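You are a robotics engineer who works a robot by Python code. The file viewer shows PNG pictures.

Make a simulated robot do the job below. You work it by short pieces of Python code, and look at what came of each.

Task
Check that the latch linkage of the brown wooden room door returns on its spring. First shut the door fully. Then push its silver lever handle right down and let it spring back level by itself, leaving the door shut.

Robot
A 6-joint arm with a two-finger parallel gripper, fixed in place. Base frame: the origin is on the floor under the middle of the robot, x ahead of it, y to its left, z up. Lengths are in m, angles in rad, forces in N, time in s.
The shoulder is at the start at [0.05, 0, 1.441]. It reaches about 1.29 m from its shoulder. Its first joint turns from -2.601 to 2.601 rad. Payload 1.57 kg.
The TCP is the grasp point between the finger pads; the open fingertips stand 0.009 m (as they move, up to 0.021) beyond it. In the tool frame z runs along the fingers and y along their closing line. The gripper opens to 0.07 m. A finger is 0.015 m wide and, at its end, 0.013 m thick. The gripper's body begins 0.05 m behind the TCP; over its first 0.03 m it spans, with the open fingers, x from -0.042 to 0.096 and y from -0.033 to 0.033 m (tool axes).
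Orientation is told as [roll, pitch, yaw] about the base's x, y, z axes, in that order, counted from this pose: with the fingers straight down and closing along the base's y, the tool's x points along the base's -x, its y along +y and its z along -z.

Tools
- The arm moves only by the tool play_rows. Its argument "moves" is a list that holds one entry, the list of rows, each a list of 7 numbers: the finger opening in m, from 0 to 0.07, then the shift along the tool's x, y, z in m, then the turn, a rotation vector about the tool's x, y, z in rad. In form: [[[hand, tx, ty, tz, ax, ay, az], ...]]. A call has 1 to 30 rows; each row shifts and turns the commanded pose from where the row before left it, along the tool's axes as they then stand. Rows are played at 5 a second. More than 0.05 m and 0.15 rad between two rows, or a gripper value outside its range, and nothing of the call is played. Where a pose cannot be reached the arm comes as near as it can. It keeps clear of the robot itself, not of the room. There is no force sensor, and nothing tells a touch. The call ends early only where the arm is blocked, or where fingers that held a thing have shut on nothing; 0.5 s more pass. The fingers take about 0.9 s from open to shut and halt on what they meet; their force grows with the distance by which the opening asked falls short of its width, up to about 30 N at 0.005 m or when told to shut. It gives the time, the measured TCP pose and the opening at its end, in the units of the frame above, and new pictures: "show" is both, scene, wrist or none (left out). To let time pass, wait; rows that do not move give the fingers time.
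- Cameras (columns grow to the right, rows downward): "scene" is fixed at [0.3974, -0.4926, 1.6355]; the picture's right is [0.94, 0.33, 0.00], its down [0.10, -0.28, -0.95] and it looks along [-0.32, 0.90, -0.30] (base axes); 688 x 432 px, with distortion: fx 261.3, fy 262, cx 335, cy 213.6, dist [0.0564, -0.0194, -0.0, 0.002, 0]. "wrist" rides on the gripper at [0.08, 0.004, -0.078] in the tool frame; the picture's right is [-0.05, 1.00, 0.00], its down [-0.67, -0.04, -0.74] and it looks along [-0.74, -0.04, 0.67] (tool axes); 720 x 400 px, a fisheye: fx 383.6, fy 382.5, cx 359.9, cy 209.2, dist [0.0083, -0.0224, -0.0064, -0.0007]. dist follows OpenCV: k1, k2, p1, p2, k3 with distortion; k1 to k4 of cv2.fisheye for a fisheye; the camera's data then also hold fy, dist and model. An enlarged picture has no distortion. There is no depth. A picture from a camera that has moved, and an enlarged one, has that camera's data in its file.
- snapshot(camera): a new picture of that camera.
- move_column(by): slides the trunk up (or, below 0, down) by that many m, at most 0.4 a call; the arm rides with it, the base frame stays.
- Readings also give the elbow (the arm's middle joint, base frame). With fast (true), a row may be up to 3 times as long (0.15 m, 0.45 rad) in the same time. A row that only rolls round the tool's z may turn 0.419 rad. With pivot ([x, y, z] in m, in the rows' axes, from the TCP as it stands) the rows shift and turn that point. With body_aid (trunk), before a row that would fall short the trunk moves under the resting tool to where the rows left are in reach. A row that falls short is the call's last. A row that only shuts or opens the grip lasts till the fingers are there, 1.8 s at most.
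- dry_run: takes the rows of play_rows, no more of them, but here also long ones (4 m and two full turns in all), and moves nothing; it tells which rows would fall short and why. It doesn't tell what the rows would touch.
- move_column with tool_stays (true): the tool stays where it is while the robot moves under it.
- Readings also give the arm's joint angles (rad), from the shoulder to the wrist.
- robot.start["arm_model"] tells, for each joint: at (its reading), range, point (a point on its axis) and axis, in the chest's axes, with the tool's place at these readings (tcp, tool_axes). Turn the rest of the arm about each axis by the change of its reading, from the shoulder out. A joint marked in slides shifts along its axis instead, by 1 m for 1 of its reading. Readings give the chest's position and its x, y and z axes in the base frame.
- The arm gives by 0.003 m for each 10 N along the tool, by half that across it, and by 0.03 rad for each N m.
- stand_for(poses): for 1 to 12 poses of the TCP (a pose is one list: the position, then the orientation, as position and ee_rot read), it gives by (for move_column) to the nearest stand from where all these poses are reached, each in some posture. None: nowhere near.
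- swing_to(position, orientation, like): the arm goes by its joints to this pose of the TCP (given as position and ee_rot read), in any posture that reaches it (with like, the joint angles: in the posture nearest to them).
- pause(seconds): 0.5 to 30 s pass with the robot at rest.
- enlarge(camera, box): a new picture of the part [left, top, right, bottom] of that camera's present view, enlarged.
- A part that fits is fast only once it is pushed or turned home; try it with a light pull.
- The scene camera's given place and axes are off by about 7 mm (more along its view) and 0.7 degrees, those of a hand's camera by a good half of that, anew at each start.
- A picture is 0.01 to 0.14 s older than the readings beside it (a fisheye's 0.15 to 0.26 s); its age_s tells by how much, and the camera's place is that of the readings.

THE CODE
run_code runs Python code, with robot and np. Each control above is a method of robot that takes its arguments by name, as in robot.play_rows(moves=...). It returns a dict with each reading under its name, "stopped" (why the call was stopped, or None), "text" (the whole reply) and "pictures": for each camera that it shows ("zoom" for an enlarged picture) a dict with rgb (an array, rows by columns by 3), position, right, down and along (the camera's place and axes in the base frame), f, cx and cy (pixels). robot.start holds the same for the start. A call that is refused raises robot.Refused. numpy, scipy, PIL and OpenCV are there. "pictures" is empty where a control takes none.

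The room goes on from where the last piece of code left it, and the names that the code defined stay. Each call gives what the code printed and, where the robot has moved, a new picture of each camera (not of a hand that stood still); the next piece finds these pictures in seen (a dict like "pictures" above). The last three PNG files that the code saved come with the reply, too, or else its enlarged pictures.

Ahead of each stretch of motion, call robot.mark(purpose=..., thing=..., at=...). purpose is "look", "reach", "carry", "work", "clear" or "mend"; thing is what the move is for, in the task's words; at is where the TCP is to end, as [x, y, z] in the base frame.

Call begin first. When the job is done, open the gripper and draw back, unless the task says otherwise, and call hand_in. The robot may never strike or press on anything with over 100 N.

Request:
begin()

```text
The code runs in /workdir/runs/start0.
t: 0.0
position: [0.1829, 0.61, 1.2548]
ee_rot: [0.0, -0.001, 0.002]
opening: 0.0697
joint angles: [-1.358, 0.0, 0.084, 0.059, 0.0, -1.571, 1.358]
elbow: [0.1627, 0.5143, 1.4417]
trunk travel left (down, up): [-0.936, 0.034]
chest position: [-0.0009, -0.0006, 1.4407]
chest axes: [[1.0, 0.0, 0.0001], [0.0, 1.0, -0.0001], [-0.0001, 0.0001, 1.0]]
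at 0 s; pictures: scene, wrist
```

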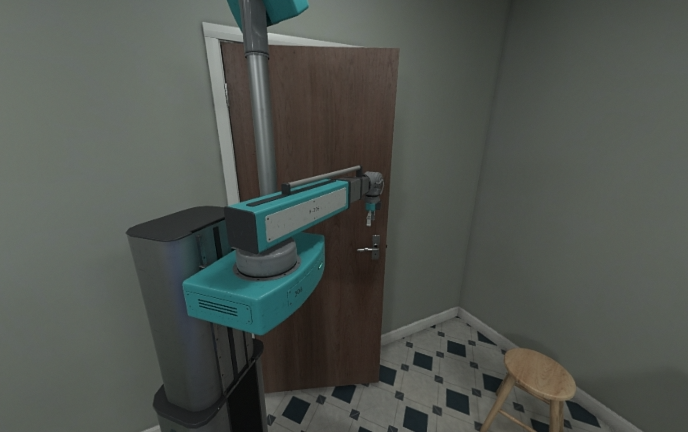

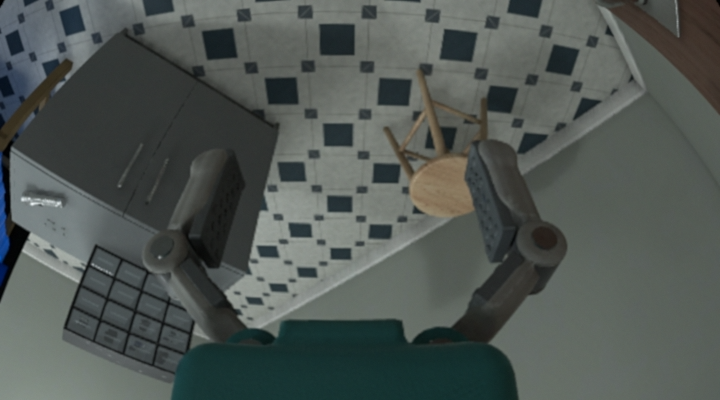

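```python
import json
for k,v in robot.start.items():
    if k not in('pictures',): print(k, v)
for c,p in robot.start['pictures'].items():
    print(c,{k:v for k,v in p.items() if k!='rgb'})
z1=robot.enlarge(camera='scene',box=[190,0,450,200])
z2=robot.enlarge(camera='scene',box=[320,190,420,280])
z3=robot.enlarge(camera='scene',box=[240,280,480,432])
print(z2['text'])
```

```text
stopped None
text t: 0.0
position: [0.1829, 0.61, 1.2548]
ee_rot: [0.0, -0.001, 0.002]
opening: 0.0697
joint angles: [-1.358, 0.0, 0.084, 0.059, 0.0, -1.571, 1.358]
elbow: [0.1627, 0.5143, 1.4417]
trunk travel left (down, up): [-0.936, 0.034]
chest position: [-0.0009, -0.0006, 1.4407]
chest axes: [[1.0, 0.0, 0.0001], [0.0, 1.0, -0.0001], [-0.0001, 0.0001, 1.0]]
t 0.0
position [0.1829, 0.61, 1.2548]
ee_rot [0.0, -0.001, 0.002]
opening 0.0697
joint angles [-1.358, 0.0, 0.084, 0.059, 0.0, -1.571, 1.358]
elbow [0.1627, 0.5143, 1.4417]
trunk travel left (down, up) [-0.936, 0.034]
chest position [-0.0009, -0.0006, 1.4407]
chest axes [[1.0, 0.0, 0.0001], [0.0, 1.0, -0.0001], [-0.0001, 0.0001, 1.0]]
arm_model {'at': [-1.35734, 0.0, 0.08465, 0.05934, 0.0, -1.5708, 1.35752], 'range': [[-2.56563, 2.56563], [0.0, 0.0], [0.0, 0.31416], [0.0, 0.31416], [-2.86234, 2.86234], [-2.00713, 2.00713], [-3.00197, 3.00197]], 'point': [[0.0501, -0.0001, -0.1098], [0.0501, -0.0001, 0.0002], [0.1442, 0.4344, 0.0002], [0.1611, 0.512, 0.0002], [0.1611, 0.512, 0.0002], [0.1822, 0.6098, 0.0002], [0.1822, 0.6098, -0.0648]], 'axis': [[-0.0001, 0.0001, -1.0], [0.0, 0.0, 0.0], [0.2118, 0.9773, 0.0001], [0.2118, 0.9773, 0.0001], [0.2118, 0.9773, 0.0001], [0.9773, -0.2118, -0.0001], [0.0, 0.0001, -1.0]], 'slides': [False, False, True, True, False, False, False], 'tcp': [0.1822, 0.6098, -0.1859], 'tool_axes': [[-1.0, 0.0, 0.0], [0.0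, 1.0, 0.0001], [0.0, 0.0001, -1.0]]}
scene {'position': array([ 0.3974, -0.4926,  1.6355]), 'right': array([0.9428, 0.3334, 0.    ]), 'down': array([ 0.0991, -0.2801, -0.9548]), 'along': array([-0.3183,  0.9002, -0.2972]), 'f': 261.3, 'cx': 335.0, 'cy': 213.6, 'fy': 262.0, 'dist': array([ 0.0564, -0.0194, -0.    ,  0.002 ,  0.    ]), 'model': 'radial', 'age_s': 0.054}
wrist {'position': array([0.1011, 0.6129, 1.3323]), 'right': array([ 0.0534,  0.9986, -0.0013]), 'down': array([ 0.6659, -0.0347,  0.7453]), 'along': array([ 0.7441, -0.0406, -0.6668]), 'f': 383.6, 'cx': 359.9, 'cy': 209.2, 'fy': 382.5, 'dist': array([ 0.0083, -0.0224, -0.0064, -0.0007]), 'model': 'fisheye', 'age_s': 0.182}
4.84 times; it has an f, cx and cy of its own
at 0 s; pictures: 002_zoom.png, 003_zoom.png, 004_zoom.png
```

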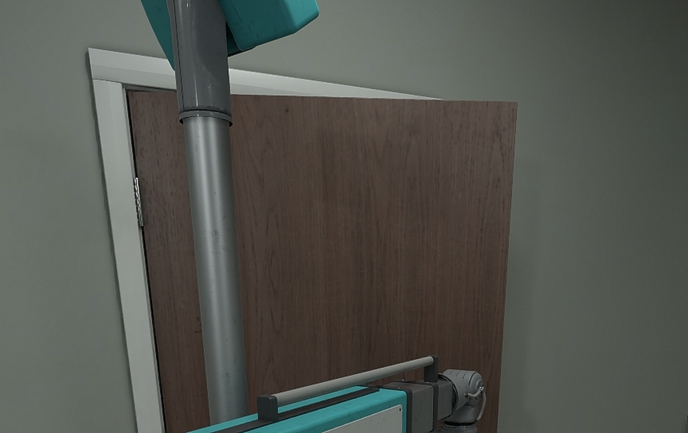

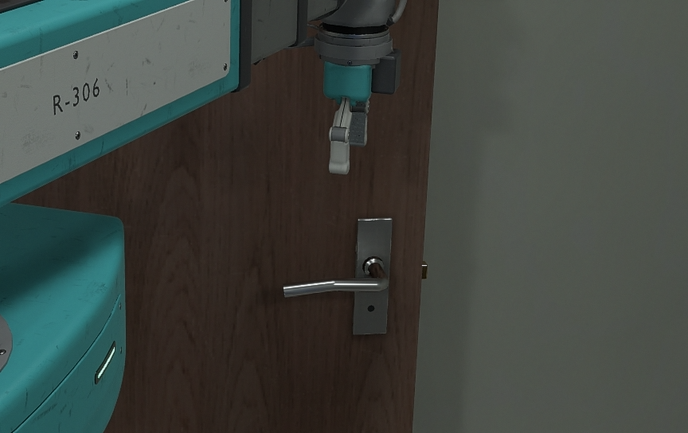

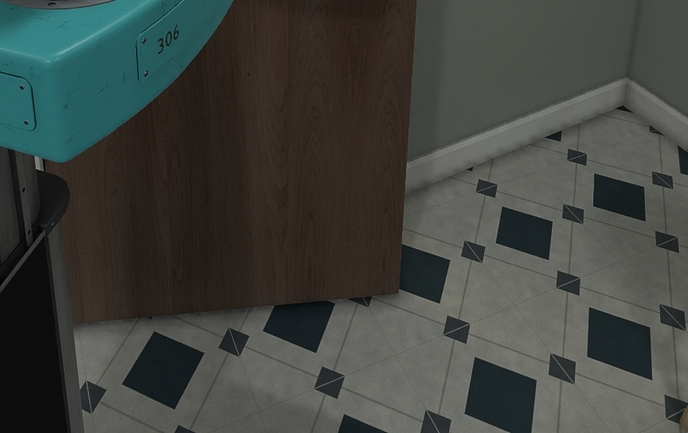

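```python
import cv2
from PIL import Image
from scipy.spatial.transform import Rotation as Rot
def ray(p,u,v):
    K=np.array([[p['f'],0,p['cx']],[0,p.get('fy',p['f']),p['cy']],[0,0,1.]])
    pt=np.array([[[u,v]]],float)
    m=p.get('model')
    if m=='fisheye': x,y=cv2.fisheye.undistortPoints(pt,K,np.array(p['dist'],float))[0,0]
    elif m=='radial': x,y=cv2.undistortPoints(pt,K,np.array(p['dist'],float))[0,0]
    else: x,y=(u-p['cx'])/K[0,0],(v-p['cy'])/K[1,1]
    d=np.array(p['along'])+x*np.array(p['right'])+y*np.array(p['down'])
    return np.array(p['position']),d/np.linalg.norm(d)
def onz(p,u,v,z=0):
    o,d=ray(p,u,v); return o+d*(z-o[2])/d[2]
def onplane(p,u,v,P,n):
    o,d=ray(p,u,v); return o+d*np.dot(P-o,n)/np.dot(d,n)
def proj(p,X):
    X=np.atleast_2d(X)-np.array(p['position'])
    C=X@np.array([p['right'],p['down'],p['along']]).T
    K=np.array([[p['f'],0,p['cx']],[0,p.get('fy',p['f']),p['cy']],[0,0,1.]])
    m=p.get('model')
    if m=='fisheye': return cv2.fisheye.projectPoints(C[None],np.zeros(3),np.zeros(3),K,np.array(p['dist'],float))[0][0]
    return cv2.projectPoints(C,np.zeros(3),np.zeros(3),K,np.array(p['dist'],float) if m=='radial' else np.zeros(5))[0][:,0]
np.set_printoptions(precision=4,suppress=True)
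Z1,Z2,Z3=[z['pictures']['zoom'] for z in (z1,z2,z3)]
print({k:v for k,v in Z3.items() if k!='rgb'})
a=onz(Z3,399,293,0.008);b=onz(Z3,75,324,0.008);print(a,b)
d=(a-b);d/=np.linalg.norm(d);print(np.degrees(np.arctan2(d[1],d[0])))
n=np.array([d[1],-d[0],0])
print('wall',onz(Z3,408,191),onz(Z3,625,105))
for nm,p,uv in [('topR',Z1,(517,102)),('topL',Z1,(127,90)),('hinge',Z1,(138,200)),('rose',Z2,(373,266)),('plTL',Z2,(358,219)),('plBR',Z2,(387,334)),('latch',Z2,(422,271))]:
    print(nm,onplane(p,*uv,a,n))
S0=robot.start['pictures']['scene']
print(onz(S0,150,431))
z4=robot.enlarge(camera='scene',box=[345,225,400,270])
z5=robot.enlarge(camera='scene',box=[195,10,295,120])
z6=robot.enlarge(camera='scene',box=[100,360,220,432])
```

```text
{'position': array([ 0.3974, -0.4926,  1.6355]), 'right': array([0.9428, 0.3334, 0.    ]), 'down': array([ 0.0991, -0.2801, -0.9548]), 'along': array([-0.3183,  0.9002, -0.2972]), 'f': 760.9, 'cx': 274.5, 'cy': -186.2, 'age_s': 0.054}
[0.2133 0.9172 0.008 ] [-0.469   0.5925  0.008 ]
25.454216439652544
wall [0.1772 1.2476 0.    ] [0.7773 1.8438 0.    ]
topR [0.21   0.9157 1.9935]
topL [-0.5002  0.5776  1.993 ]
hinge [-0.5024  0.5766  1.7952]
rose [0.157  0.8904 1.0149]
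plTL [0.1382 0.8815 1.076 ]
plBR [0.1766 0.8998 0.9241]
latch [0.2115 0.9164 1.0056]
[-0.966   0.1963  0.    ]
at 0 s; pictures: 005_zoom.png, 006_zoom.png, 007_zoom.png
```

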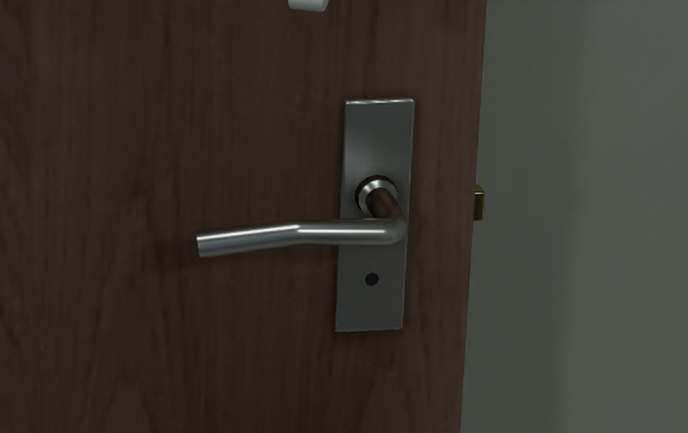

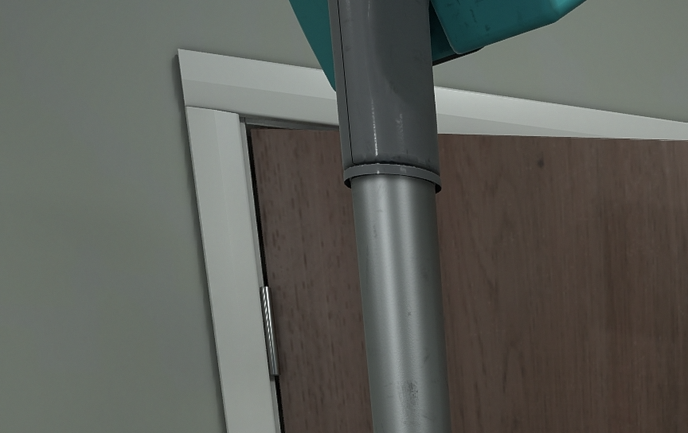

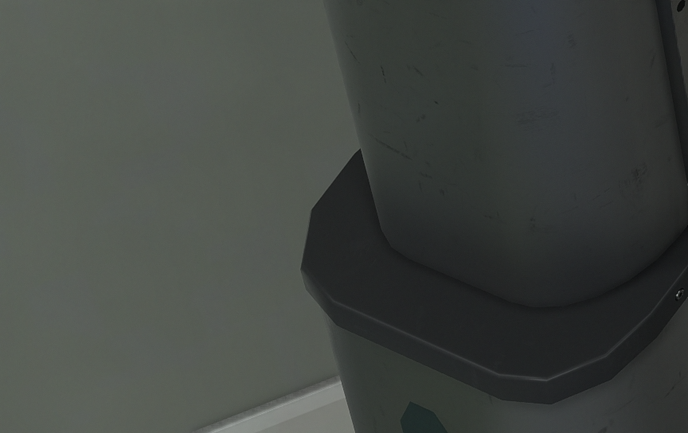

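```python
Z4,Z5,Z6=[z['pictures']['zoom'] for z in (z4,z5,z6)]
a0,n0,u0=a.copy(),n.copy(),d.copy()
rose=onplane(Z4,376,194,a0+0.008*n0,n0);print('rose',rose)
H=onplane(Z5,269,330,a0+0.005*n0,n0);print('hinge',H)
for nm,uv in [('elbow',(393,231)),('bend',(298,234)),('tip',(198,245))]:
    P=onz(Z4,*uv,rose[2]);print(nm,P,'along',(P-rose)@u0,'off',(P-a0)@n0)
print('wall left',onz(Z6,340,402),onz(Z6,262,432))
# top of casing
wn=np.array([np.sin(np.radians(44.8)),-np.cos(np.radians(44.8)),0])
print(onplane(Z5,179,49,H,wn),onplane(Z5,686,121,H,wn))
for dz in (0.02,0.04,0.06,0.1,0.2):
    print(dz,robot.dry_run(moves=[[[0.07,0,0,dz,0,0,0]]])['text'])
print(robot.dry_run(moves=[[[0.07,0,0,0.02,0,0,0]]*12])['text'])
```

```text
rose [0.1583 0.8822 1.019 ]
hinge [-0.4992  0.5725  1.7915]
elbow [0.1774 0.8344 1.019 ] along -0.0032742423550425805 off 0.05934950873362165
bend [0.127  0.8123 1.019 ] along -0.05824281444011984 off 0.057635311878513305
tip [0.0769 0.7792 1.019 ] along -0.11770662886468172 off 0.06605014064623607
wall left [-0.9277  0.2214  0.    ] [-0.9742  0.1753  0.    ]
[-0.5394  0.5327  2.0543] [-0.1333  0.9359  2.0575]
0.02 would fall short: row 1 (row 1: the arm can't take that pose from this posture; short by 0.02 m and 0.0 rad; no clear posture reaches the last pose from here; with body_aid the robot looks for a place from which the rows are in reach)
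0.04 would fall short: row 1 (row 1: the arm can't take that pose from this posture; short by 0.039 m and 0.0 rad; no clear posture reaches the last pose from here; with body_aid the robot looks for a place from which the rows are in reach)
0.06 would fall short: row 1 (row 1: the arm can't take that pose from this posture; short by 0.06 m and 0.0 rad; no clear posture reaches the last pose from here; with body_aid the robot looks for a place from which the rows are in reach)
0.1 would fall short: row 1 (row 1: the arm can't take that pose from this posture; short by 0.099 m and 0.0 rad; the last pose is in reach with the trunk moved by -0.1 m; with body_aid the robot looks for a place from which the rows are in reach)
0.2 would fall short: row 1 (row 1: the arm can't take that pose from this posture; short by 0.199 m and 0.0 rad; the last pose is in reach with the trunk moved by -0.2 m; with body_aid the robot looks for a place from which the rows are in reach)
would fall short: row 1, 2, 3, 4, 5, 6, 7, 8, 9, 10, 11, 12 (row 1: the arm can't take that pose from this posture; short by 0.02 m and 0.0 rad; no clear posture reaches the last pose from here; with body_aid the robot looks for a place from which the rows are in reach)
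at 0 s; pictures: scene, wrist
```

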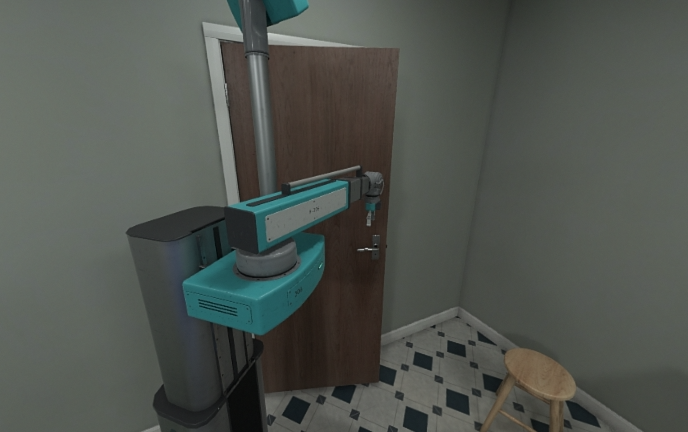

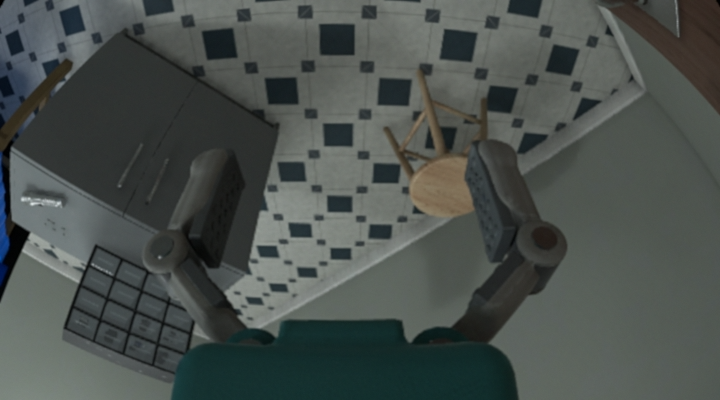

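```python
AM=robot.start['arm_model']
def fk(q,chest):
    R=np.eye(3);t=np.zeros(3)
    for i in range(7):
        dq=q[i]-AM['at'][i];ax=np.array(AM['axis'][i]);pt=np.array(AM['point'][i])
        if np.linalg.norm(ax)<.5: continue
        ax=ax/np.linalg.norm(ax)
        if AM['slides'][i]: Ri=np.eye(3);ti=ax*dq
        else: Ri=Rot.from_rotvec(ax*dq).as_matrix();ti=pt-Ri@pt
        t=R@ti+t;R=R@Ri
    T=Rot.from_matrix(np.array(AM['tool_axes']).T).as_matrix()
    return R@np.array(AM['tcp'])+t+np.array(chest),R@T
R0=np.diag([-1.,1,-1])
def Rof(e): return Rot.from_euler('xyz',e).as_matrix()@R0
def eof(R): return Rot.from_matrix(R@R0.T).as_euler('xyz')
def Rtool(az,el,roll=0):
    z=np.array([np.cos(el)*np.cos(az),np.cos(el)*np.sin(az),np.sin(el)])
    x=np.array([0,0,1.])-z*z[2];x/=np.linalg.norm(x)
    return np.array([x,np.cross(z,x),z]).T@Rot.from_rotvec([0,0,roll]).as_matrix()
from scipy.optimize import least_squares
def ik(P,R,q0,chest):
    def full(x): return [x[0],0,x[1],x[1],x[2],x[3],x[4]]
    def f(x):
        p,r=fk(full(x),chest);return np.r_[p-P,0.2*Rot.from_matrix(r@R.T).as_rotvec()]
    s=least_squares(f,[q0[0],(q0[2]+q0[3])/2,q0[4],q0[5],q0[6]]);return np.array(full(s.x)),np.abs(s.fun).max()
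def rows_from(P,R,poses,hands):
    out=[]
    if np.isscalar(hands): hands=[hands]*len(poses)
    for (p,r),h in zip(poses,hands):
        out.append([float(h)]+list(map(float,R.T@(p-P)))+list(map(float,Rot.from_matrix(R.T@r).as_rotvec())));P,R=p,r
    return out
st=robot.start;q0=np.array(st['joint angles']);ch=st['chest position']
print(fk(q0,ch),Rof(st['ee_rot']))
print('near fingertip should be at',proj(Z2,[[0.1829,0.61-0.041,1.2458],[0.1829,0.61+0.041,1.2458]]))
L=0.186;EL=np.radians(8)
Hxy=np.array([H[0],H[1],0])-0.005*n0
Rg=Rtool(np.radians(25.45+90),EL)
Pg=Hxy+0.645*u0+0.095*n0;Pg[2]=1.4409+L*np.sin(EL)
qg,err=ik(Pg,Rg,[-1.35,0,.07,.07,1.57,-.7,1.5],ch);print(Pg,qg,err)
N=20
def ease(N,a=0.25):
    v=np.minimum(1,np.minimum((np.arange(N)+.5)/(a*N),(N-np.arange(N)-.5)/(a*N)));return np.cumsum(v)/v.sum()
poses=[fk(q0+(qg-q0)*s,ch) for s in ease(N)]
rows=rows_from(*fk(q0,ch),poses,np.clip(0.07*(1-np.arange(1,N+1)/6),0,1))
A=np.array(rows);print(np.linalg.norm(A[:,1:4],axis=1).max(),np.linalg.norm(A[:,4:],axis=1).max())
print(robot.dry_run(moves=[rows])['text'])
zz=robot.enlarge(camera='scene',box=[345,170,400,235])
```

```text
(array([0.1807, 0.6083, 1.2548]), array([[-1.    , -0.0002, -0.    ],
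       [-0.0002,  1.    , -0.0001],
       [ 0.    , -0.0001, -1.    ]])) [[-1.    -0.002  0.001]
 [-0.002  1.     0.   ]
 [-0.001  0.    -1.   ]]
near fingertip should be at [[344.4655 173.1464]
 [362.7198 145.5967]]
[0.1219 0.7685 1.4668] [-1.324   0.      0.0708  0.0708  1.7873 -0.7026  1.4046] 6.158451087046046e-05
0.023167845812114108 0.13526290258135723
every row is in reach
at 0 s; pictures: scene, wrist, 016_zoom.png
```

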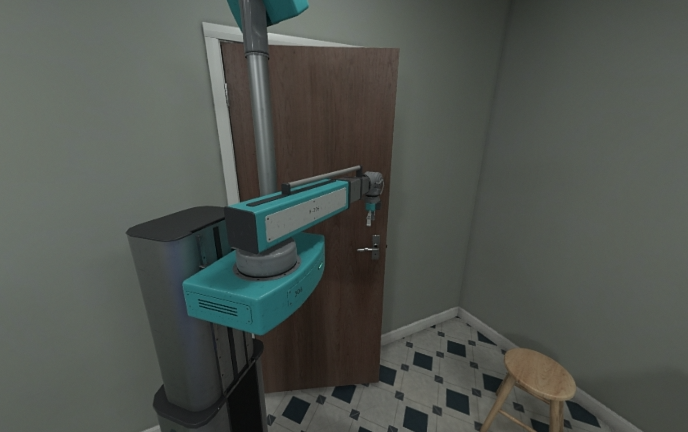

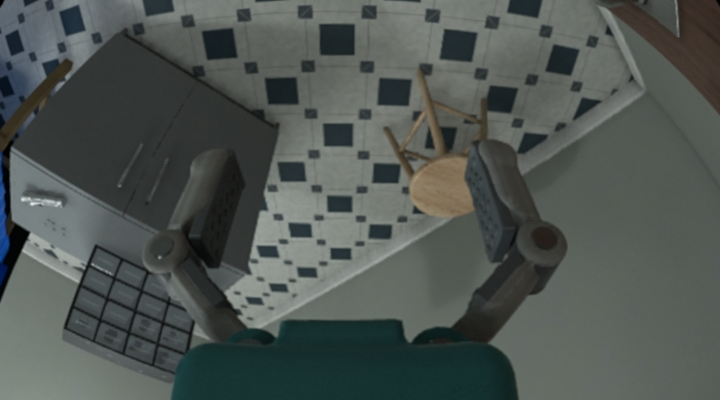

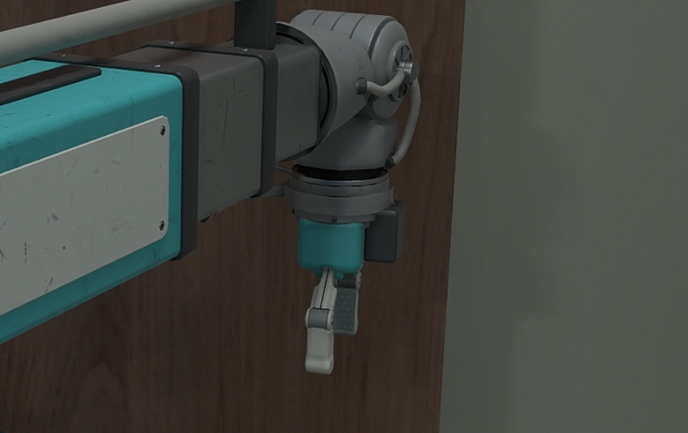

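```python
dm=min((p+0.021*r[:,2]-Hxy)@n0 for p,r in poses);print(dm)
assert dm>0.06
robot.mark(purpose='reach',thing='brown wooden room door',at=[float(Pg[0]),float(Pg[1]),1.097])
r1=robot.play_rows(moves=[rows],show='both');print(r1['text'])
W1=robot.snapshot(camera='wrist')['pictures']['wrist']
print(proj(W1,rose))
```

```text
0.07186932371416833
t: 4.4
position: [0.123, 0.7699, 1.4662]
ee_rot: [3.134, 1.429, 2.005]
opening: 0.0
joint angles: [-1.323, 0.0, 0.082, 0.059, 1.792, -0.703, 1.4]
elbow: [0.1756, 0.5058, 1.4372]
joints allow a turn about the tool's z of: [1.571, -4.363]
trunk travel left (down, up): [-0.936, 0.034]
chest position: [-0.0007, 0.0011, 1.4402]
chest axes: [[1.0, 0.0, 0.0001], [0.0, 1.0, 0.0], [-0.0001, 0.0, 1.0]]
[[436.9765 413.0063]]
at 4 s; pictures: scene, wrist
```

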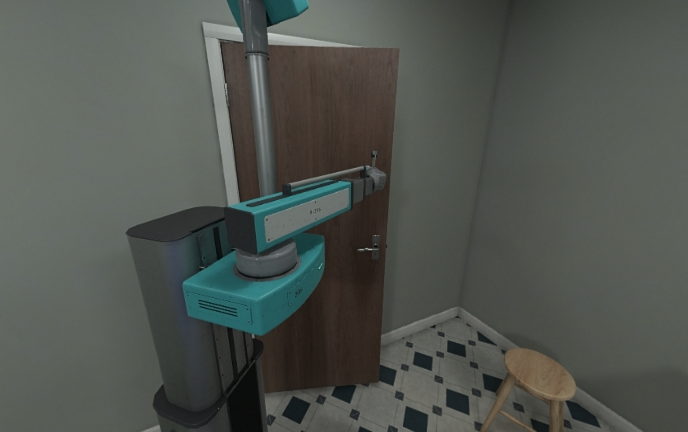

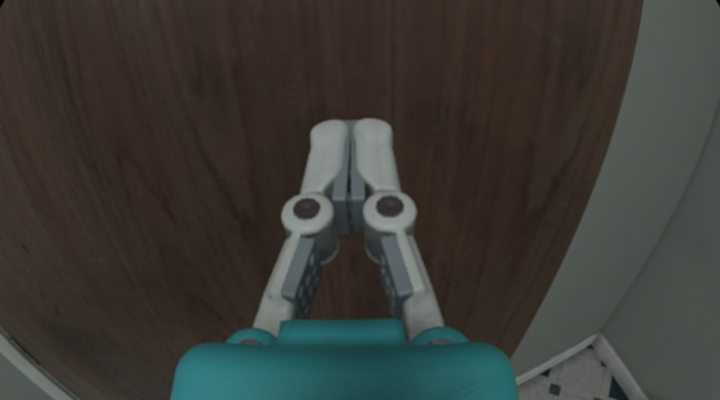

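```python
cmdP,cmdR=poses[-1]
def inter2d(o1,d1,o2,d2):
    t=np.linalg.solve(np.array([d1[:2],-d2[:2]]).T,(o2-o1)[:2]);return (o1+t[0]*d1)
Zb=robot.enlarge(camera='scene',box=[345,225,400,270])['pictures']['zoom']
for uv in [(640,20),(606,150),(568,250),(520,342)]:
    print(inter2d(*ray(W1,*uv),*ray(Z4,475,200)))
print('corner',onz(W1,592,345),'vs',onz(Z3,625,105))
print(np.abs(Zb['rgb'].astype(float)-Z4['rgb']).mean())
```

```text
[0.2154 0.889  1.5122]
[0.2147 0.894  1.434 ]
[0.2146 0.8952 1.3525]
[0.2135 0.9031 1.2165]
corner [0.7688 1.8094 0.    ] vs [0.7773 1.8438 0.    ]
1.6445555167660275
at 4 s; pictures: 021_zoom.png
```

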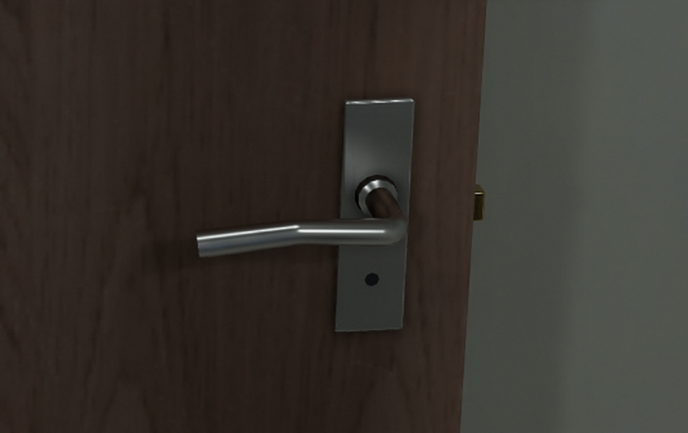

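```python
robot.mark(purpose='reach',thing='brown wooden room door',at=[float(Pg[0]),float(Pg[1]),float(Pg[2]-0.36)])
r2=robot.move_column(by=-0.36);print(r2['text'])
cmdP=cmdP+[0,0,-0.36]
W2=robot.snapshot(camera='wrist')['pictures']['wrist']
print(proj(W2,rose))
Image.fromarray(W2['rgb']).resize((1440,800),Image.BICUBIC).save('w2.png')
```

```text
t: 9.0
position: [0.122, 0.7697, 1.1069]
ee_rot: [3.126, 1.432, 1.998]
opening: 0.0
joint angles: [-1.323, 0.0, 0.082, 0.059, 1.787, -0.703, 1.403]
elbow: [0.1799, 0.5062, 1.0834]
trunk travel left (down, up): [-0.576, 0.394]
chest position: [-0.0004, -0.0003, 1.0816]
chest axes: [[1.0, 0.0, 0.0001], [0.0, 1.0, -0.0001], [-0.0001, 0.0001, 1.0]]
[[496.4048 215.1953]]
at 9 s; pictures: scene, wrist, w2.png
```

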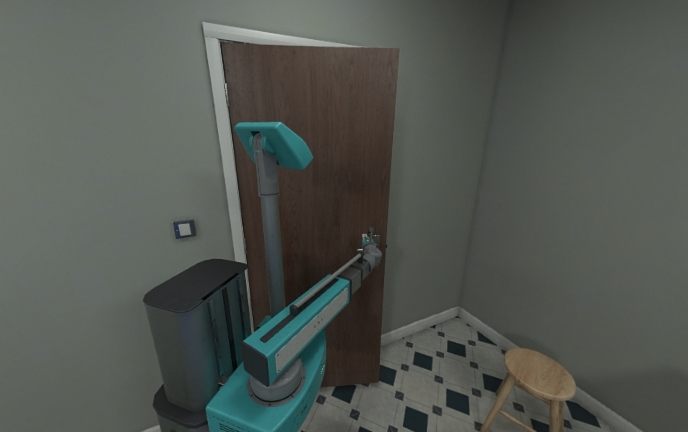

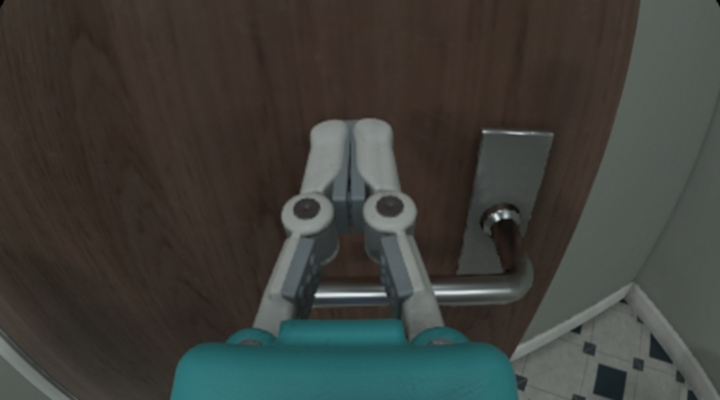

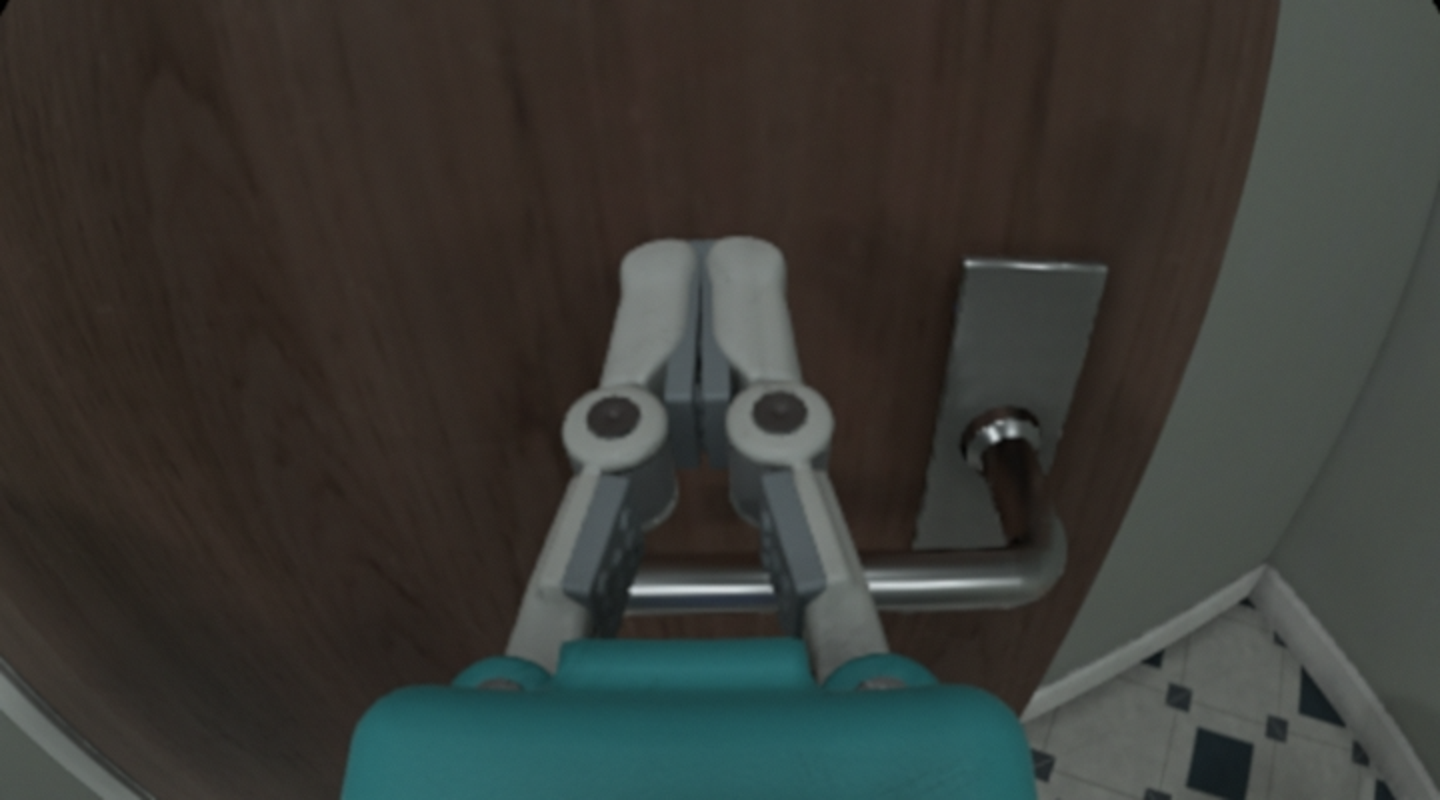

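```python
def tri(obs):
    A=np.zeros((3,3));b=np.zeros(3);rs=[ray(p,*uv) for p,uv in obs]
    for o,d in rs:
        M=np.eye(3)-np.outer(d,d);A+=M;b+=M@o
    X=np.linalg.solve(A,b);return X,[float(np.linalg.norm(np.cross(X-o,d))) for o,d in rs]
pts={'TL':[(W2,(482.5,130)),(Z4,(346,101))],'TR':[(W2,(553,133)),(Z4,(414,98.5))],'BL':[(W2,(456.5,274)),(Z4,(335,331))],'rose':[(W2,(500,221)),(Z4,(376,195))],'elbow':[(W2,(518,285)),(Z4,(394,229))],'corner':[(W1,(591,345)),(W2,(623,299)),(Z3,(624,106))]}
for k,o in pts.items(): print(k,tri(o))
e1=robot.enlarge(camera='scene',box=[195,10,410,110])['pictures']['zoom']
e2=robot.enlarge(camera='wrist',box=[430,100,610,320])['pictures']['zoom']
e3=robot.enlarge(camera='scene',box=[345,215,400,275])['pictures']['zoom']
Rm=Rof(r2['ee_rot']);Pm=np.array(r2['position'])
print(proj(W2,[Pm+Rm@np.array(v) for v in [(0,0,0),(0.0075,0,0.021),(0.0075,0,0.015),(0.0075,0,0.009)]]))
```

```text
TL (array([0.1415, 0.8695, 1.0814]), [0.0013718460382100947, 0.0013718460382102838])
TR (array([0.1789, 0.8757, 1.0858]), [0.0008084189915030946, 0.000808418991503108])
BL (array([0.132 , 0.9242, 0.9045]), [0.002324869529294465, 0.002324869529294491])
rose (array([0.1609, 0.8716, 1.0235]), [0.00078182383015928, 0.0007818238301593181])
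elbow (array([0.1797, 0.8251, 1.0248]), [0.00030751035285342594, 0.00030751035285331903])
corner (array([0.76  , 1.7987, 0.0197]), [0.005332178302168385, 0.005404830189488058, 0.010130857277668])
[[359.0248 191.9221]
 [357.866  128.9102]
 [357.769  140.3105]
 [357.6658 152.6579]]
at 9 s; pictures: 025_zoom.png, 026_zoom.png, 027_zoom.png
```

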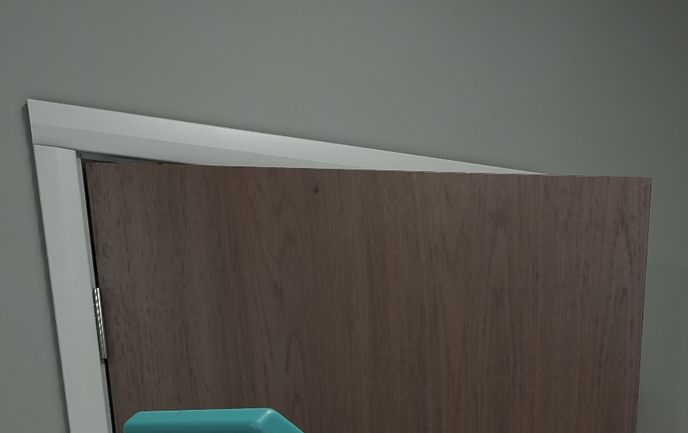

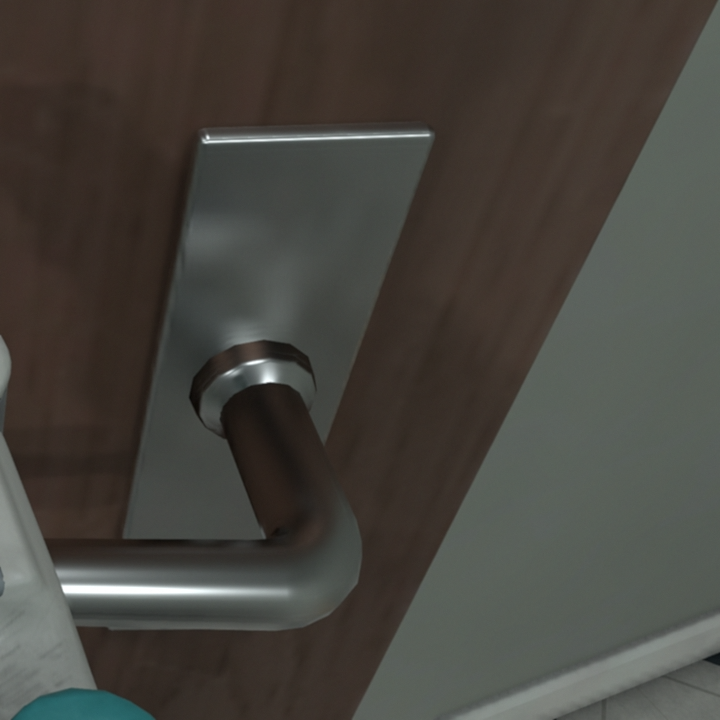

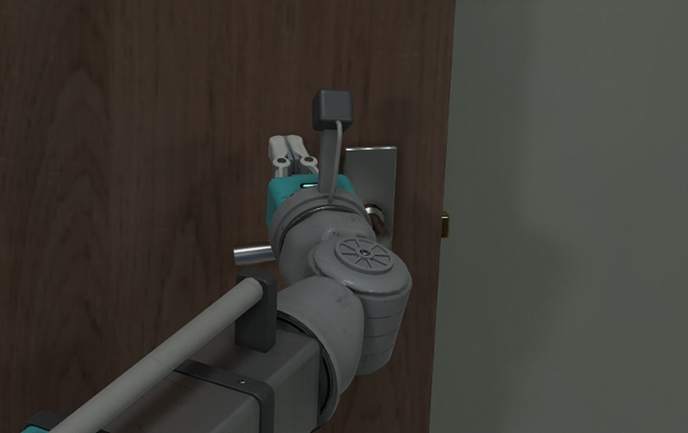

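```python
ZZ=zz['pictures']['zoom']
def adj(p,x):
    B=np.array([p['right'],p['down'],p['along']]).T
    q=dict(p);B2=B@Rot.from_rotvec(x[3:6]).as_matrix()
    q['position']=np.array(p['position'])+B@x[:3];q['right'],q['down'],q['along']=B2.T;return q
print({k:v for k,v in e2.items() if k!='rgb'},{k:v for k,v in W2.items() if k!='rgb'})
def edge_pts(p,rows_,guess):
    im=p['rgb'].astype(float);out=[]
    for v in rows_:
        g=int(np.interp(v,*guess));s=im[v-1:v+2,g-10:g+11,1].mean(0);dd=np.diff(s);dd[dd<0.3*dd.max()]=0
        out.append((g-10+0.5+(dd*np.arange(20)).sum()/dd.sum(),v))
    return out
E1=edge_pts(W1,[30,90,150,200,250,300,335],([20,150,250,342],[640,606,568,520]))
E2=edge_pts(W2,[30,90,150,200,250,300,335],([20,150,250,342],[637,606,568,520]))
names='hx hy th tw W zb zt sr zr pw pt po bo co cz lo'.split()
x0=np.r_[np.zeros(12),[-0.5,0.57,np.radians(25.4),np.radians(44.8),0.785,0.008,1.99,0.725,1.022,0.021,0.06,0.006,0.0,0.0,2.055,0.057]]
def model(x):
    m=dict(zip(names,x[12:]));return m
def res(x):
    m=model(x);S=lambda p:adj(p,x[:6]);Wc=lambda p:adj(p,x[6:12])
    Hh=np.array([m['hx'],m['hy'],0]);ez=np.array([0,0,1.])
    u=np.array([np.cos(m['th']),np.sin(m['th']),0]);n=np.array([u[1],-u[0],0])
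    uw=np.array([np.cos(m['tw']),np.sin(m['tw']),0]);nw=np.array([uw[1],-uw[0],0])
    D=lambda s,o,z:Hh+s*u+o*n+z*ez
    r=[]
    def P(p,uv,X,sg): r.extend((proj(p,X)[0]-uv)/sg)
    def Ln(p,uv,X,dr,sg):
        o,d=ray(p,*uv);nn=np.cross(X-o,dr);nn/=np.linalg.norm(nn);r.append(nn@d*p['f']/sg)
    P(S(Z3),(399,293),D(m['W'],0,m['zb']),1);Ln(S(Z3),(75,324),D(0,0,m['zb']),u,1)
    P(S(e1),(652,178),D(m['W'],0,m['zt']),1);P(S(e1),(84,161),D(0.002,0,m['zt']),1.5)
    for uv in [(485,2),(461,430)]: Ln(S(Z4),uv,D(m['W'],0,0),ez,2)
    for uv in [(408,191),(625,105)]: Ln(S(Z3),uv,Hh+m['bo']*nw,uw,1.5)
    for uv in [(340,402),(262,432)]: Ln(S(Z6),uv,Hh+m['bo']*nw+0.07*ez*0,uw,300)
    for uv in [(28,98),(540,174)]: Ln(S(e1),uv,Hh+m['co']*nw+m['cz']*ez,uw,1.5)
    for k,X in [('TL',D(m['sr']-m['pw'],m['po'],m['zr']+m['pt'])),('TR',D(m['sr']+m['pw'],m['po'],m['zr']+m['pt'])),('rose',D(m['sr'],m['po']+.004,m['zr'])),('elbow',D(m['sr']-.003,m['lo']-.003,m['zr']))]:
        P(Wc(W2),pts[k][0][1],X,1 if k[0]=='T' else 2.5);P(S(Z4),pts[k][1][1],X,1.5 if k[0]=='T' else 3)
    for uv in E1: Ln(Wc(W1),uv,D(m['W'],0,0),ez,3)
    for uv in E2: Ln(Wc(W2),uv,D(m['W'],0,0),ez,2)
    P(Wc(W2),(351,120),Pm+Rm@[0.0075,0,0.021],np.array([2,5]))
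    P(S(e3),(286,136),Pm+Rm@[0.0075,0,0.021],3)
    P(S(ZZ),(319,373),np.array([0.182,0.5665,1.2458]),3)
    r.extend(x[:12]/np.array([.005,.005,.009,.008,.008,.008,.003,.003,.004,.005,.005,.005]))
    r.extend([(m['zb']-.008)/.004,(m['po']-.006)/.002,m['bo']/.015,m['co']/.01])
    return np.array(r)
s=least_squares(res,x0,x_scale=0.01);X=s.x;M=model(X);sd=np.sqrt(np.diag(np.linalg.inv(s.jac.T@s.jac)))
print(X[:12]);print({k:(round(v,4),round(e,4)) for (k,v),e in zip(M.items(),sd[12:])},np.degrees([M['th'],M['tw']]));print(s.fun.round(1))
```

```text
{'position': array([0.1643, 0.6912, 1.1752]), 'right': array([ 0.8987,  0.4355, -0.0523]), 'down': array([ 0.2449, -0.5972, -0.7638]), 'along': array([-0.3639,  0.6736, -0.6433]), 'f': 1029.1, 'cx': -143.6, 'cy': 357.1, 'age_s': 0.192} {'position': array([0.1643, 0.6912, 1.1752]), 'right': array([ 0.8987,  0.4355, -0.0523]), 'down': array([ 0.2449, -0.5972, -0.7638]), 'along': array([-0.3639,  0.6736, -0.6433]), 'f': 383.6, 'cx': 359.9, 'cy': 209.2, 'fy': 382.5, 'dist': array([ 0.0083, -0.0224, -0.0064, -0.0007]), 'model': 'fisheye', 'age_s': 0.192}
[-0.0003 -0.0013 -0.0082 -0.001   0.002   0.0019  0.0018  0.0012  0.0031
 -0.005   0.0034 -0.006 ]
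{'hx': (np.float64(-0.4961), np.float64(0.0047)), 'hy': (np.float64(0.572), np.float64(0.0053)), 'th': (np.float64(0.4394), np.float64(0.0059)), 'tw': (np.float64(0.7795), np.float64(0.0083)), 'W': (np.float64(0.7882), np.float64(0.0047)), 'zb': (np.float64(0.0098), np.float64(0.0037)), 'zt': (np.float64(1.9948), np.float64(0.0047)), 'sr': (np.float64(0.7254), np.float64(0.0045)), 'zr': (np.float64(1.0219), np.float64(0.0025)), 'pw': (np.float64(0.0201), np.float64(0.0004)), 'pt': (np.float64(0.0588), np.float64(0.0013)), 'po': (np.float64(0.0054), np.float64(0.0017)), 'bo': (np.float64(0.0016), np.float64(0.0103)), 'co': (np.float64(-0.0), np.float64(0.01)), 'cz': (np.float64(2.059), np.float64(0.0062)), 'lo': (np.float64(0.0605), np.float64(0.0023))} [25.1731 44.6647]
[-0.3  0.4  0.  -0.1 -0.1 -0.   0.2 -1.1  0.1 -0.   0.1 -0.1 -0.1 -0.2
  0.3 -0.1  0.7 -0.  -0.   0.2 -0.6 -0.4 -0.2  0.6  0.2  0.3 -0.1  0.2
 -0.  -0.4  0.2  1.6  1.3  1.1  0.7  0.5  0.1 -0.   0.1 -0.1 -0.3 -0.6
 -0.6 -0.7 -0.8  0.1  0.2 -0.5 -0.2  0.3 -0.  -0.1 -0.3 -0.9 -0.1  0.3
  0.2  0.6  0.4  0.8 -1.   0.7 -1.2  0.5 -0.3  0.1 -0. ]
at 9 s; pictures: none, as the robot has not moved
```

```python
Hh=np.array([M['hx'],M['hy'],0]);ez=np.array([0,0,1.])
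def UN(th): return np.array([np.cos(th),np.sin(th),0]),np.array([np.sin(th),-np.cos(th),0])
def D(th,s,o,z):
    u,n=UN(th);return Hh+s*u+o*n+z*ez
cmdP=cmdP+[0.0006,0.0009,0]
u,n=UN(M['th']);s0=(cmdP-Hh)@u;o0=(cmdP-Hh)@n;zc=cmdP[2];print(s0,o0)
th1=np.radians(42.3);La=o0-0.021;Lb=s0*(th1-M['th'])
poses=[]
az0=np.radians(25.45+90)
for s_ in ease(26,0.2):
    l=s_*(La+Lb)
    if l<La: poses.append((D(M['th'],s0,o0-l,zc),Rtool(az0,EL)))
    else:
        th=M['th']+(l-La)/s0;poses.append((D(th,s0,0.021,zc),Rtool(max(az0,th+np.pi/2),EL)))
rows=rows_from(cmdP,cmdR,poses,0.0)
dr=robot.dry_run(moves=[rows]);print(dr['text'])
assert 'every row is in reach' in dr['text']
robot.mark(purpose='work',thing='brown wooden room door',at=[float(v) for v in poses[-1][0]])
r3=robot.play_rows(moves=[rows]);print(r3['text']);cmdP,cmdR=poses[-1];print(cmdP)
W3=robot.snapshot(camera='wrist')['pictures']['wrist']
f1=robot.enlarge(camera='scene',box=[195,10,410,110])['pictures']['zoom']
f2=robot.enlarge(camera='wrist',box=[440,100,720,400])['pictures']['zoom']
f3=robot.enlarge(camera='scene',box=[320,200,390,270])['pictures']['zoom']
```

```text
0.6438060281612676 0.08445869004748599
every row is in reach
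t: 14.5
position: [-0.006, 0.9912, 1.1058]
ee_rot: [3.124, 1.434, 2.292]
opening: 0.0
joint angles: [-1.491, 0.0, 0.199, 0.178, 1.756, -0.827, 1.442]
elbow: [0.109, 0.7551, 1.0808]
joints allow a turn about the tool's z of: [1.571, -4.363]
trunk travel left (down, up): [-0.576, 0.394]
chest position: [-0.0004, -0.0003, 1.0816]
chest axes: [[1.0, 0.0, 0.0001], [0.0, 1.0, -0.0001], [-0.0001, 0.0001, 1.0]]
[-0.0058  0.9897  1.1068]
at 15 s; pictures: scene, wrist, 031_zoom.png, 032_zoom.png, 033_zoom.png
```

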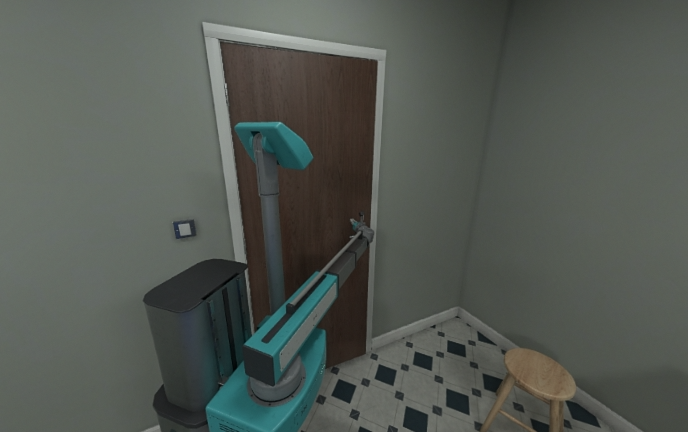

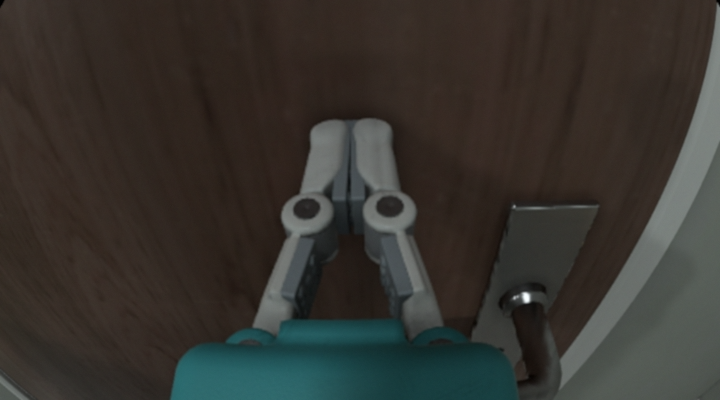

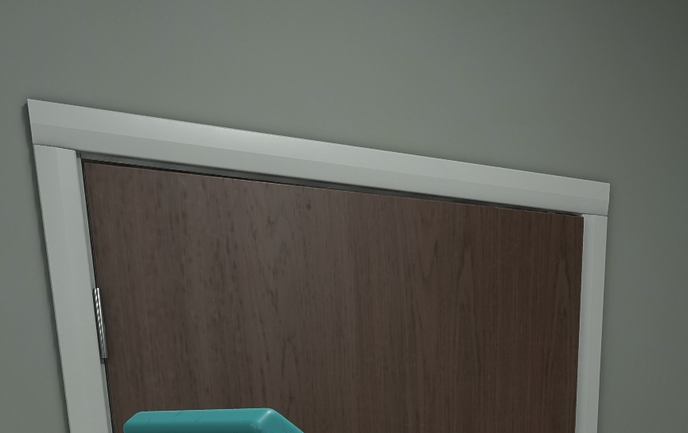

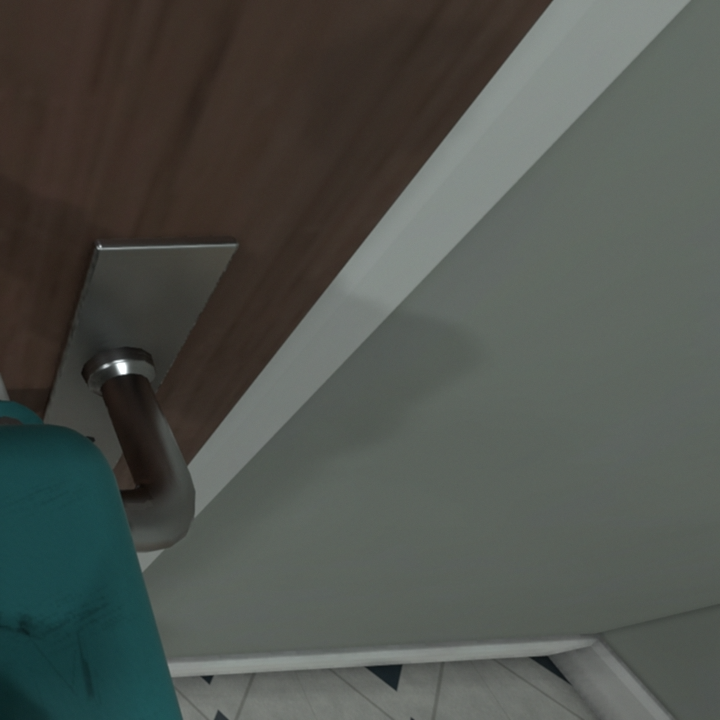

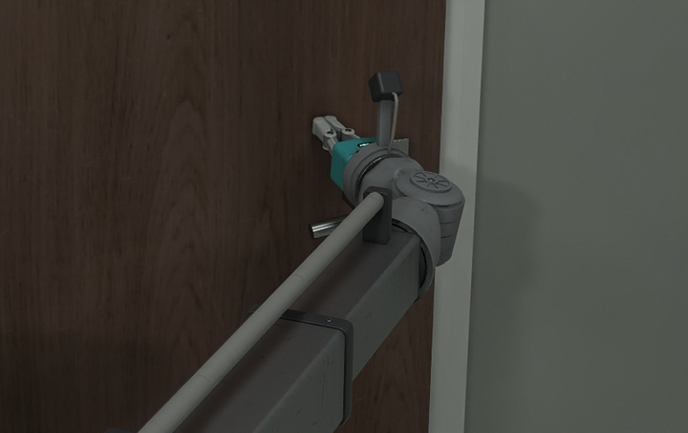

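```python
S=lambda p:adj(p,X[:6]);Wc=lambda p:adj(p,X[6:12])
def ang(P): return np.degrees(np.arctan2(P[1]-Hh[1],P[0]-Hh[0])),np.hypot(P[1]-Hh[1],P[0]-Hh[0])
for nm,p,uvs in [('before',e2,[(201,133),(434,131)]),('now',f2,[(97,244),(239,243)])]:
    for uv in uvs:
        P=onz(Wc(p),*uv,M['zr']+M['pt']);print(nm,P,ang(P))
print('top corner',ang(onz(S(e1),652,178,M['zt'])),ang(onz(S(f1),583,216,M['zt'])))
A1=onz(S(f1),28,98,M['cz']);A2=onz(S(f1),610,183,M['cz']);print(A1,A2,np.degrees(np.arctan2(*(A2-A1)[1::-1])))
g1=robot.enlarge(camera='scene',box=[345,35,395,75])['pictures']['zoom']
g2=robot.enlarge(camera='scene',box=[198,15,248,55])['pictures']['zoom']
g3=robot.enlarge(camera='scene',box=[335,325,395,375])['pictures']['zoom']
```

```text
before [0.1442 0.8679 1.0808] (np.float64(24.80768054643306), np.float64(0.7053673099410855))
before [0.1812 0.883  1.0808] (np.float64(24.662460588223873), np.float64(0.7453192248661796))
now [0.0262 1.0431 1.0808] (np.float64(42.049745690118286), np.float64(0.7033585125379883))
now [0.0564 1.0687 1.0808] (np.float64(41.95529322784085), np.float64(0.7429796192278871))
top corner (np.float64(25.251570835224108), np.float64(0.7887162683839223)) (np.float64(41.98919860067412), np.float64(0.7788387967725772))
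[-0.5358  0.53    2.059 ] [0.1125 1.1685 2.059 ] 44.56667807301122
at 15 s; pictures: 035_zoom.png, 036_zoom.png, 037_zoom.png
```

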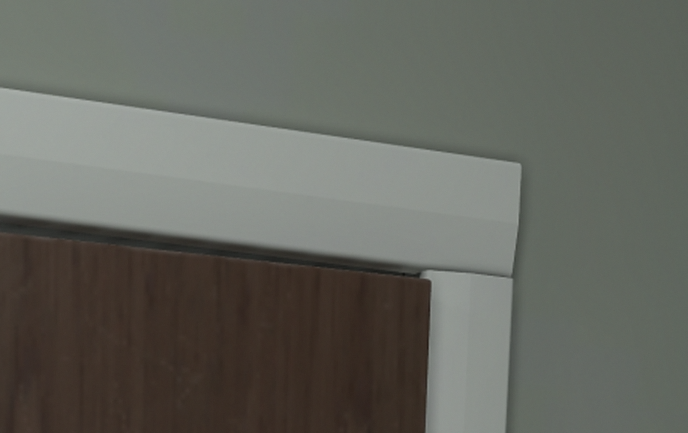

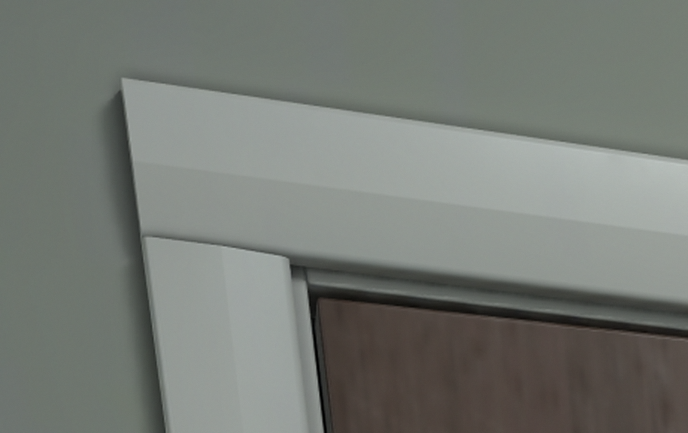

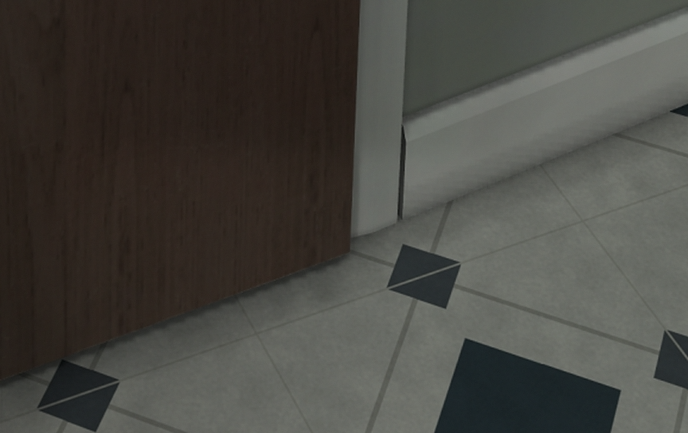

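```python
def dirn(A,B): return np.degrees(np.arctan2(*(B-A)[1::-1]))
tl=onz(S(g2),320,298,M['zt']);tr=onz(S(g1),431,279.5,M['zt']);print(tl,tr,dirn(tl,tr),ang(tr))
print('bottom',ang(onz(S(g3),350,251,M['zb'])))
A1=onz(S(g2),121.5,78,M['cz']);A2=onz(S(g1),521,163,M['cz']);print('casing top',dirn(A1,A2))
A1=onz(S(g2),145,237,2.003);A2=onz(S(g1),512,277,2.003);print('casing joint',A1,A2,dirn(A1,A2))
print('baseboard',dirn(onz(S(g3),404,220),onz(S(Z3),624,106)))
print('tile line',dirn(onz(S(g3),38,409),onz(S(g3),686,185)))
print('casing foot',onz(S(g3),375,231),ang(onz(S(g3),375,231)))
```

```text
[-0.4972  0.5773  1.9948] [0.0831 1.0996 1.9948] 41.98715361927746 (np.float64(42.33167949921525), np.float64(0.7834530881492074))
bottom (np.float64(42.75776172419089), np.float64(0.7881477900593361))
casing top 44.47705903138108
casing joint [-0.5269  0.5203  2.003 ] [0.1146 1.1452 2.003 ] 44.24606968556098
baseboard 44.94579320461578
tile line 41.1786700500933
casing foot [0.0965 1.1457 0.    ] (np.float64(44.07027950621589), np.float64(0.8248060258659385))
at 15 s; pictures: none, as the robot has not moved
```

```python
th2=np.radians(44.95)
poses=[(D(th,s0,0.021,zc),Rtool(th+np.pi/2,EL)) for th in th1+(th2-th1)*ease(7,0.25)]
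rows=rows_from(cmdP,cmdR,poses,0.0)
dr=robot.dry_run(moves=[rows]);assert 'every row is in reach' in dr['text']
robot.mark(purpose='work',thing='brown wooden room door',at=[float(v) for v in poses[-1][0]])
r4=robot.play_rows(moves=[rows]);print(r4['text']);cmdP,cmdR=poses[-1];print(cmdP)
h1=robot.enlarge(camera='scene',box=[345,35,395,75])['pictures']['zoom']
h2=robot.enlarge(camera='wrist',box=[440,100,720,400])['pictures']['zoom']
h3=robot.enlarge(camera='scene',box=[335,325,395,375])['pictures']['zoom']
```

```text
t: 16.1
position: [-0.0132, 1.0025, 1.1058]
ee_rot: [-3.14, 1.431, 2.351]
opening: 0.0
joint angles: [-1.497, 0.0, 0.208, 0.187, 1.752, -0.859, 1.452]
elbow: [0.1061, 0.774, 1.0775]
joints allow a turn about the tool's z of: [1.571, -4.363]
trunk travel left (down, up): [-0.576, 0.394]
chest position: [0.0016, -0.002, 1.0791]
chest axes: [[1.0, 0.0, -0.0017], [0.0, 1.0, 0.0015], [0.0017, -0.0015, 1.0]]
[-0.0256  1.012   1.1068]
at 16 s; pictures: scene, wrist, 040_zoom.png, 041_zoom.png, 042_zoom.png
```

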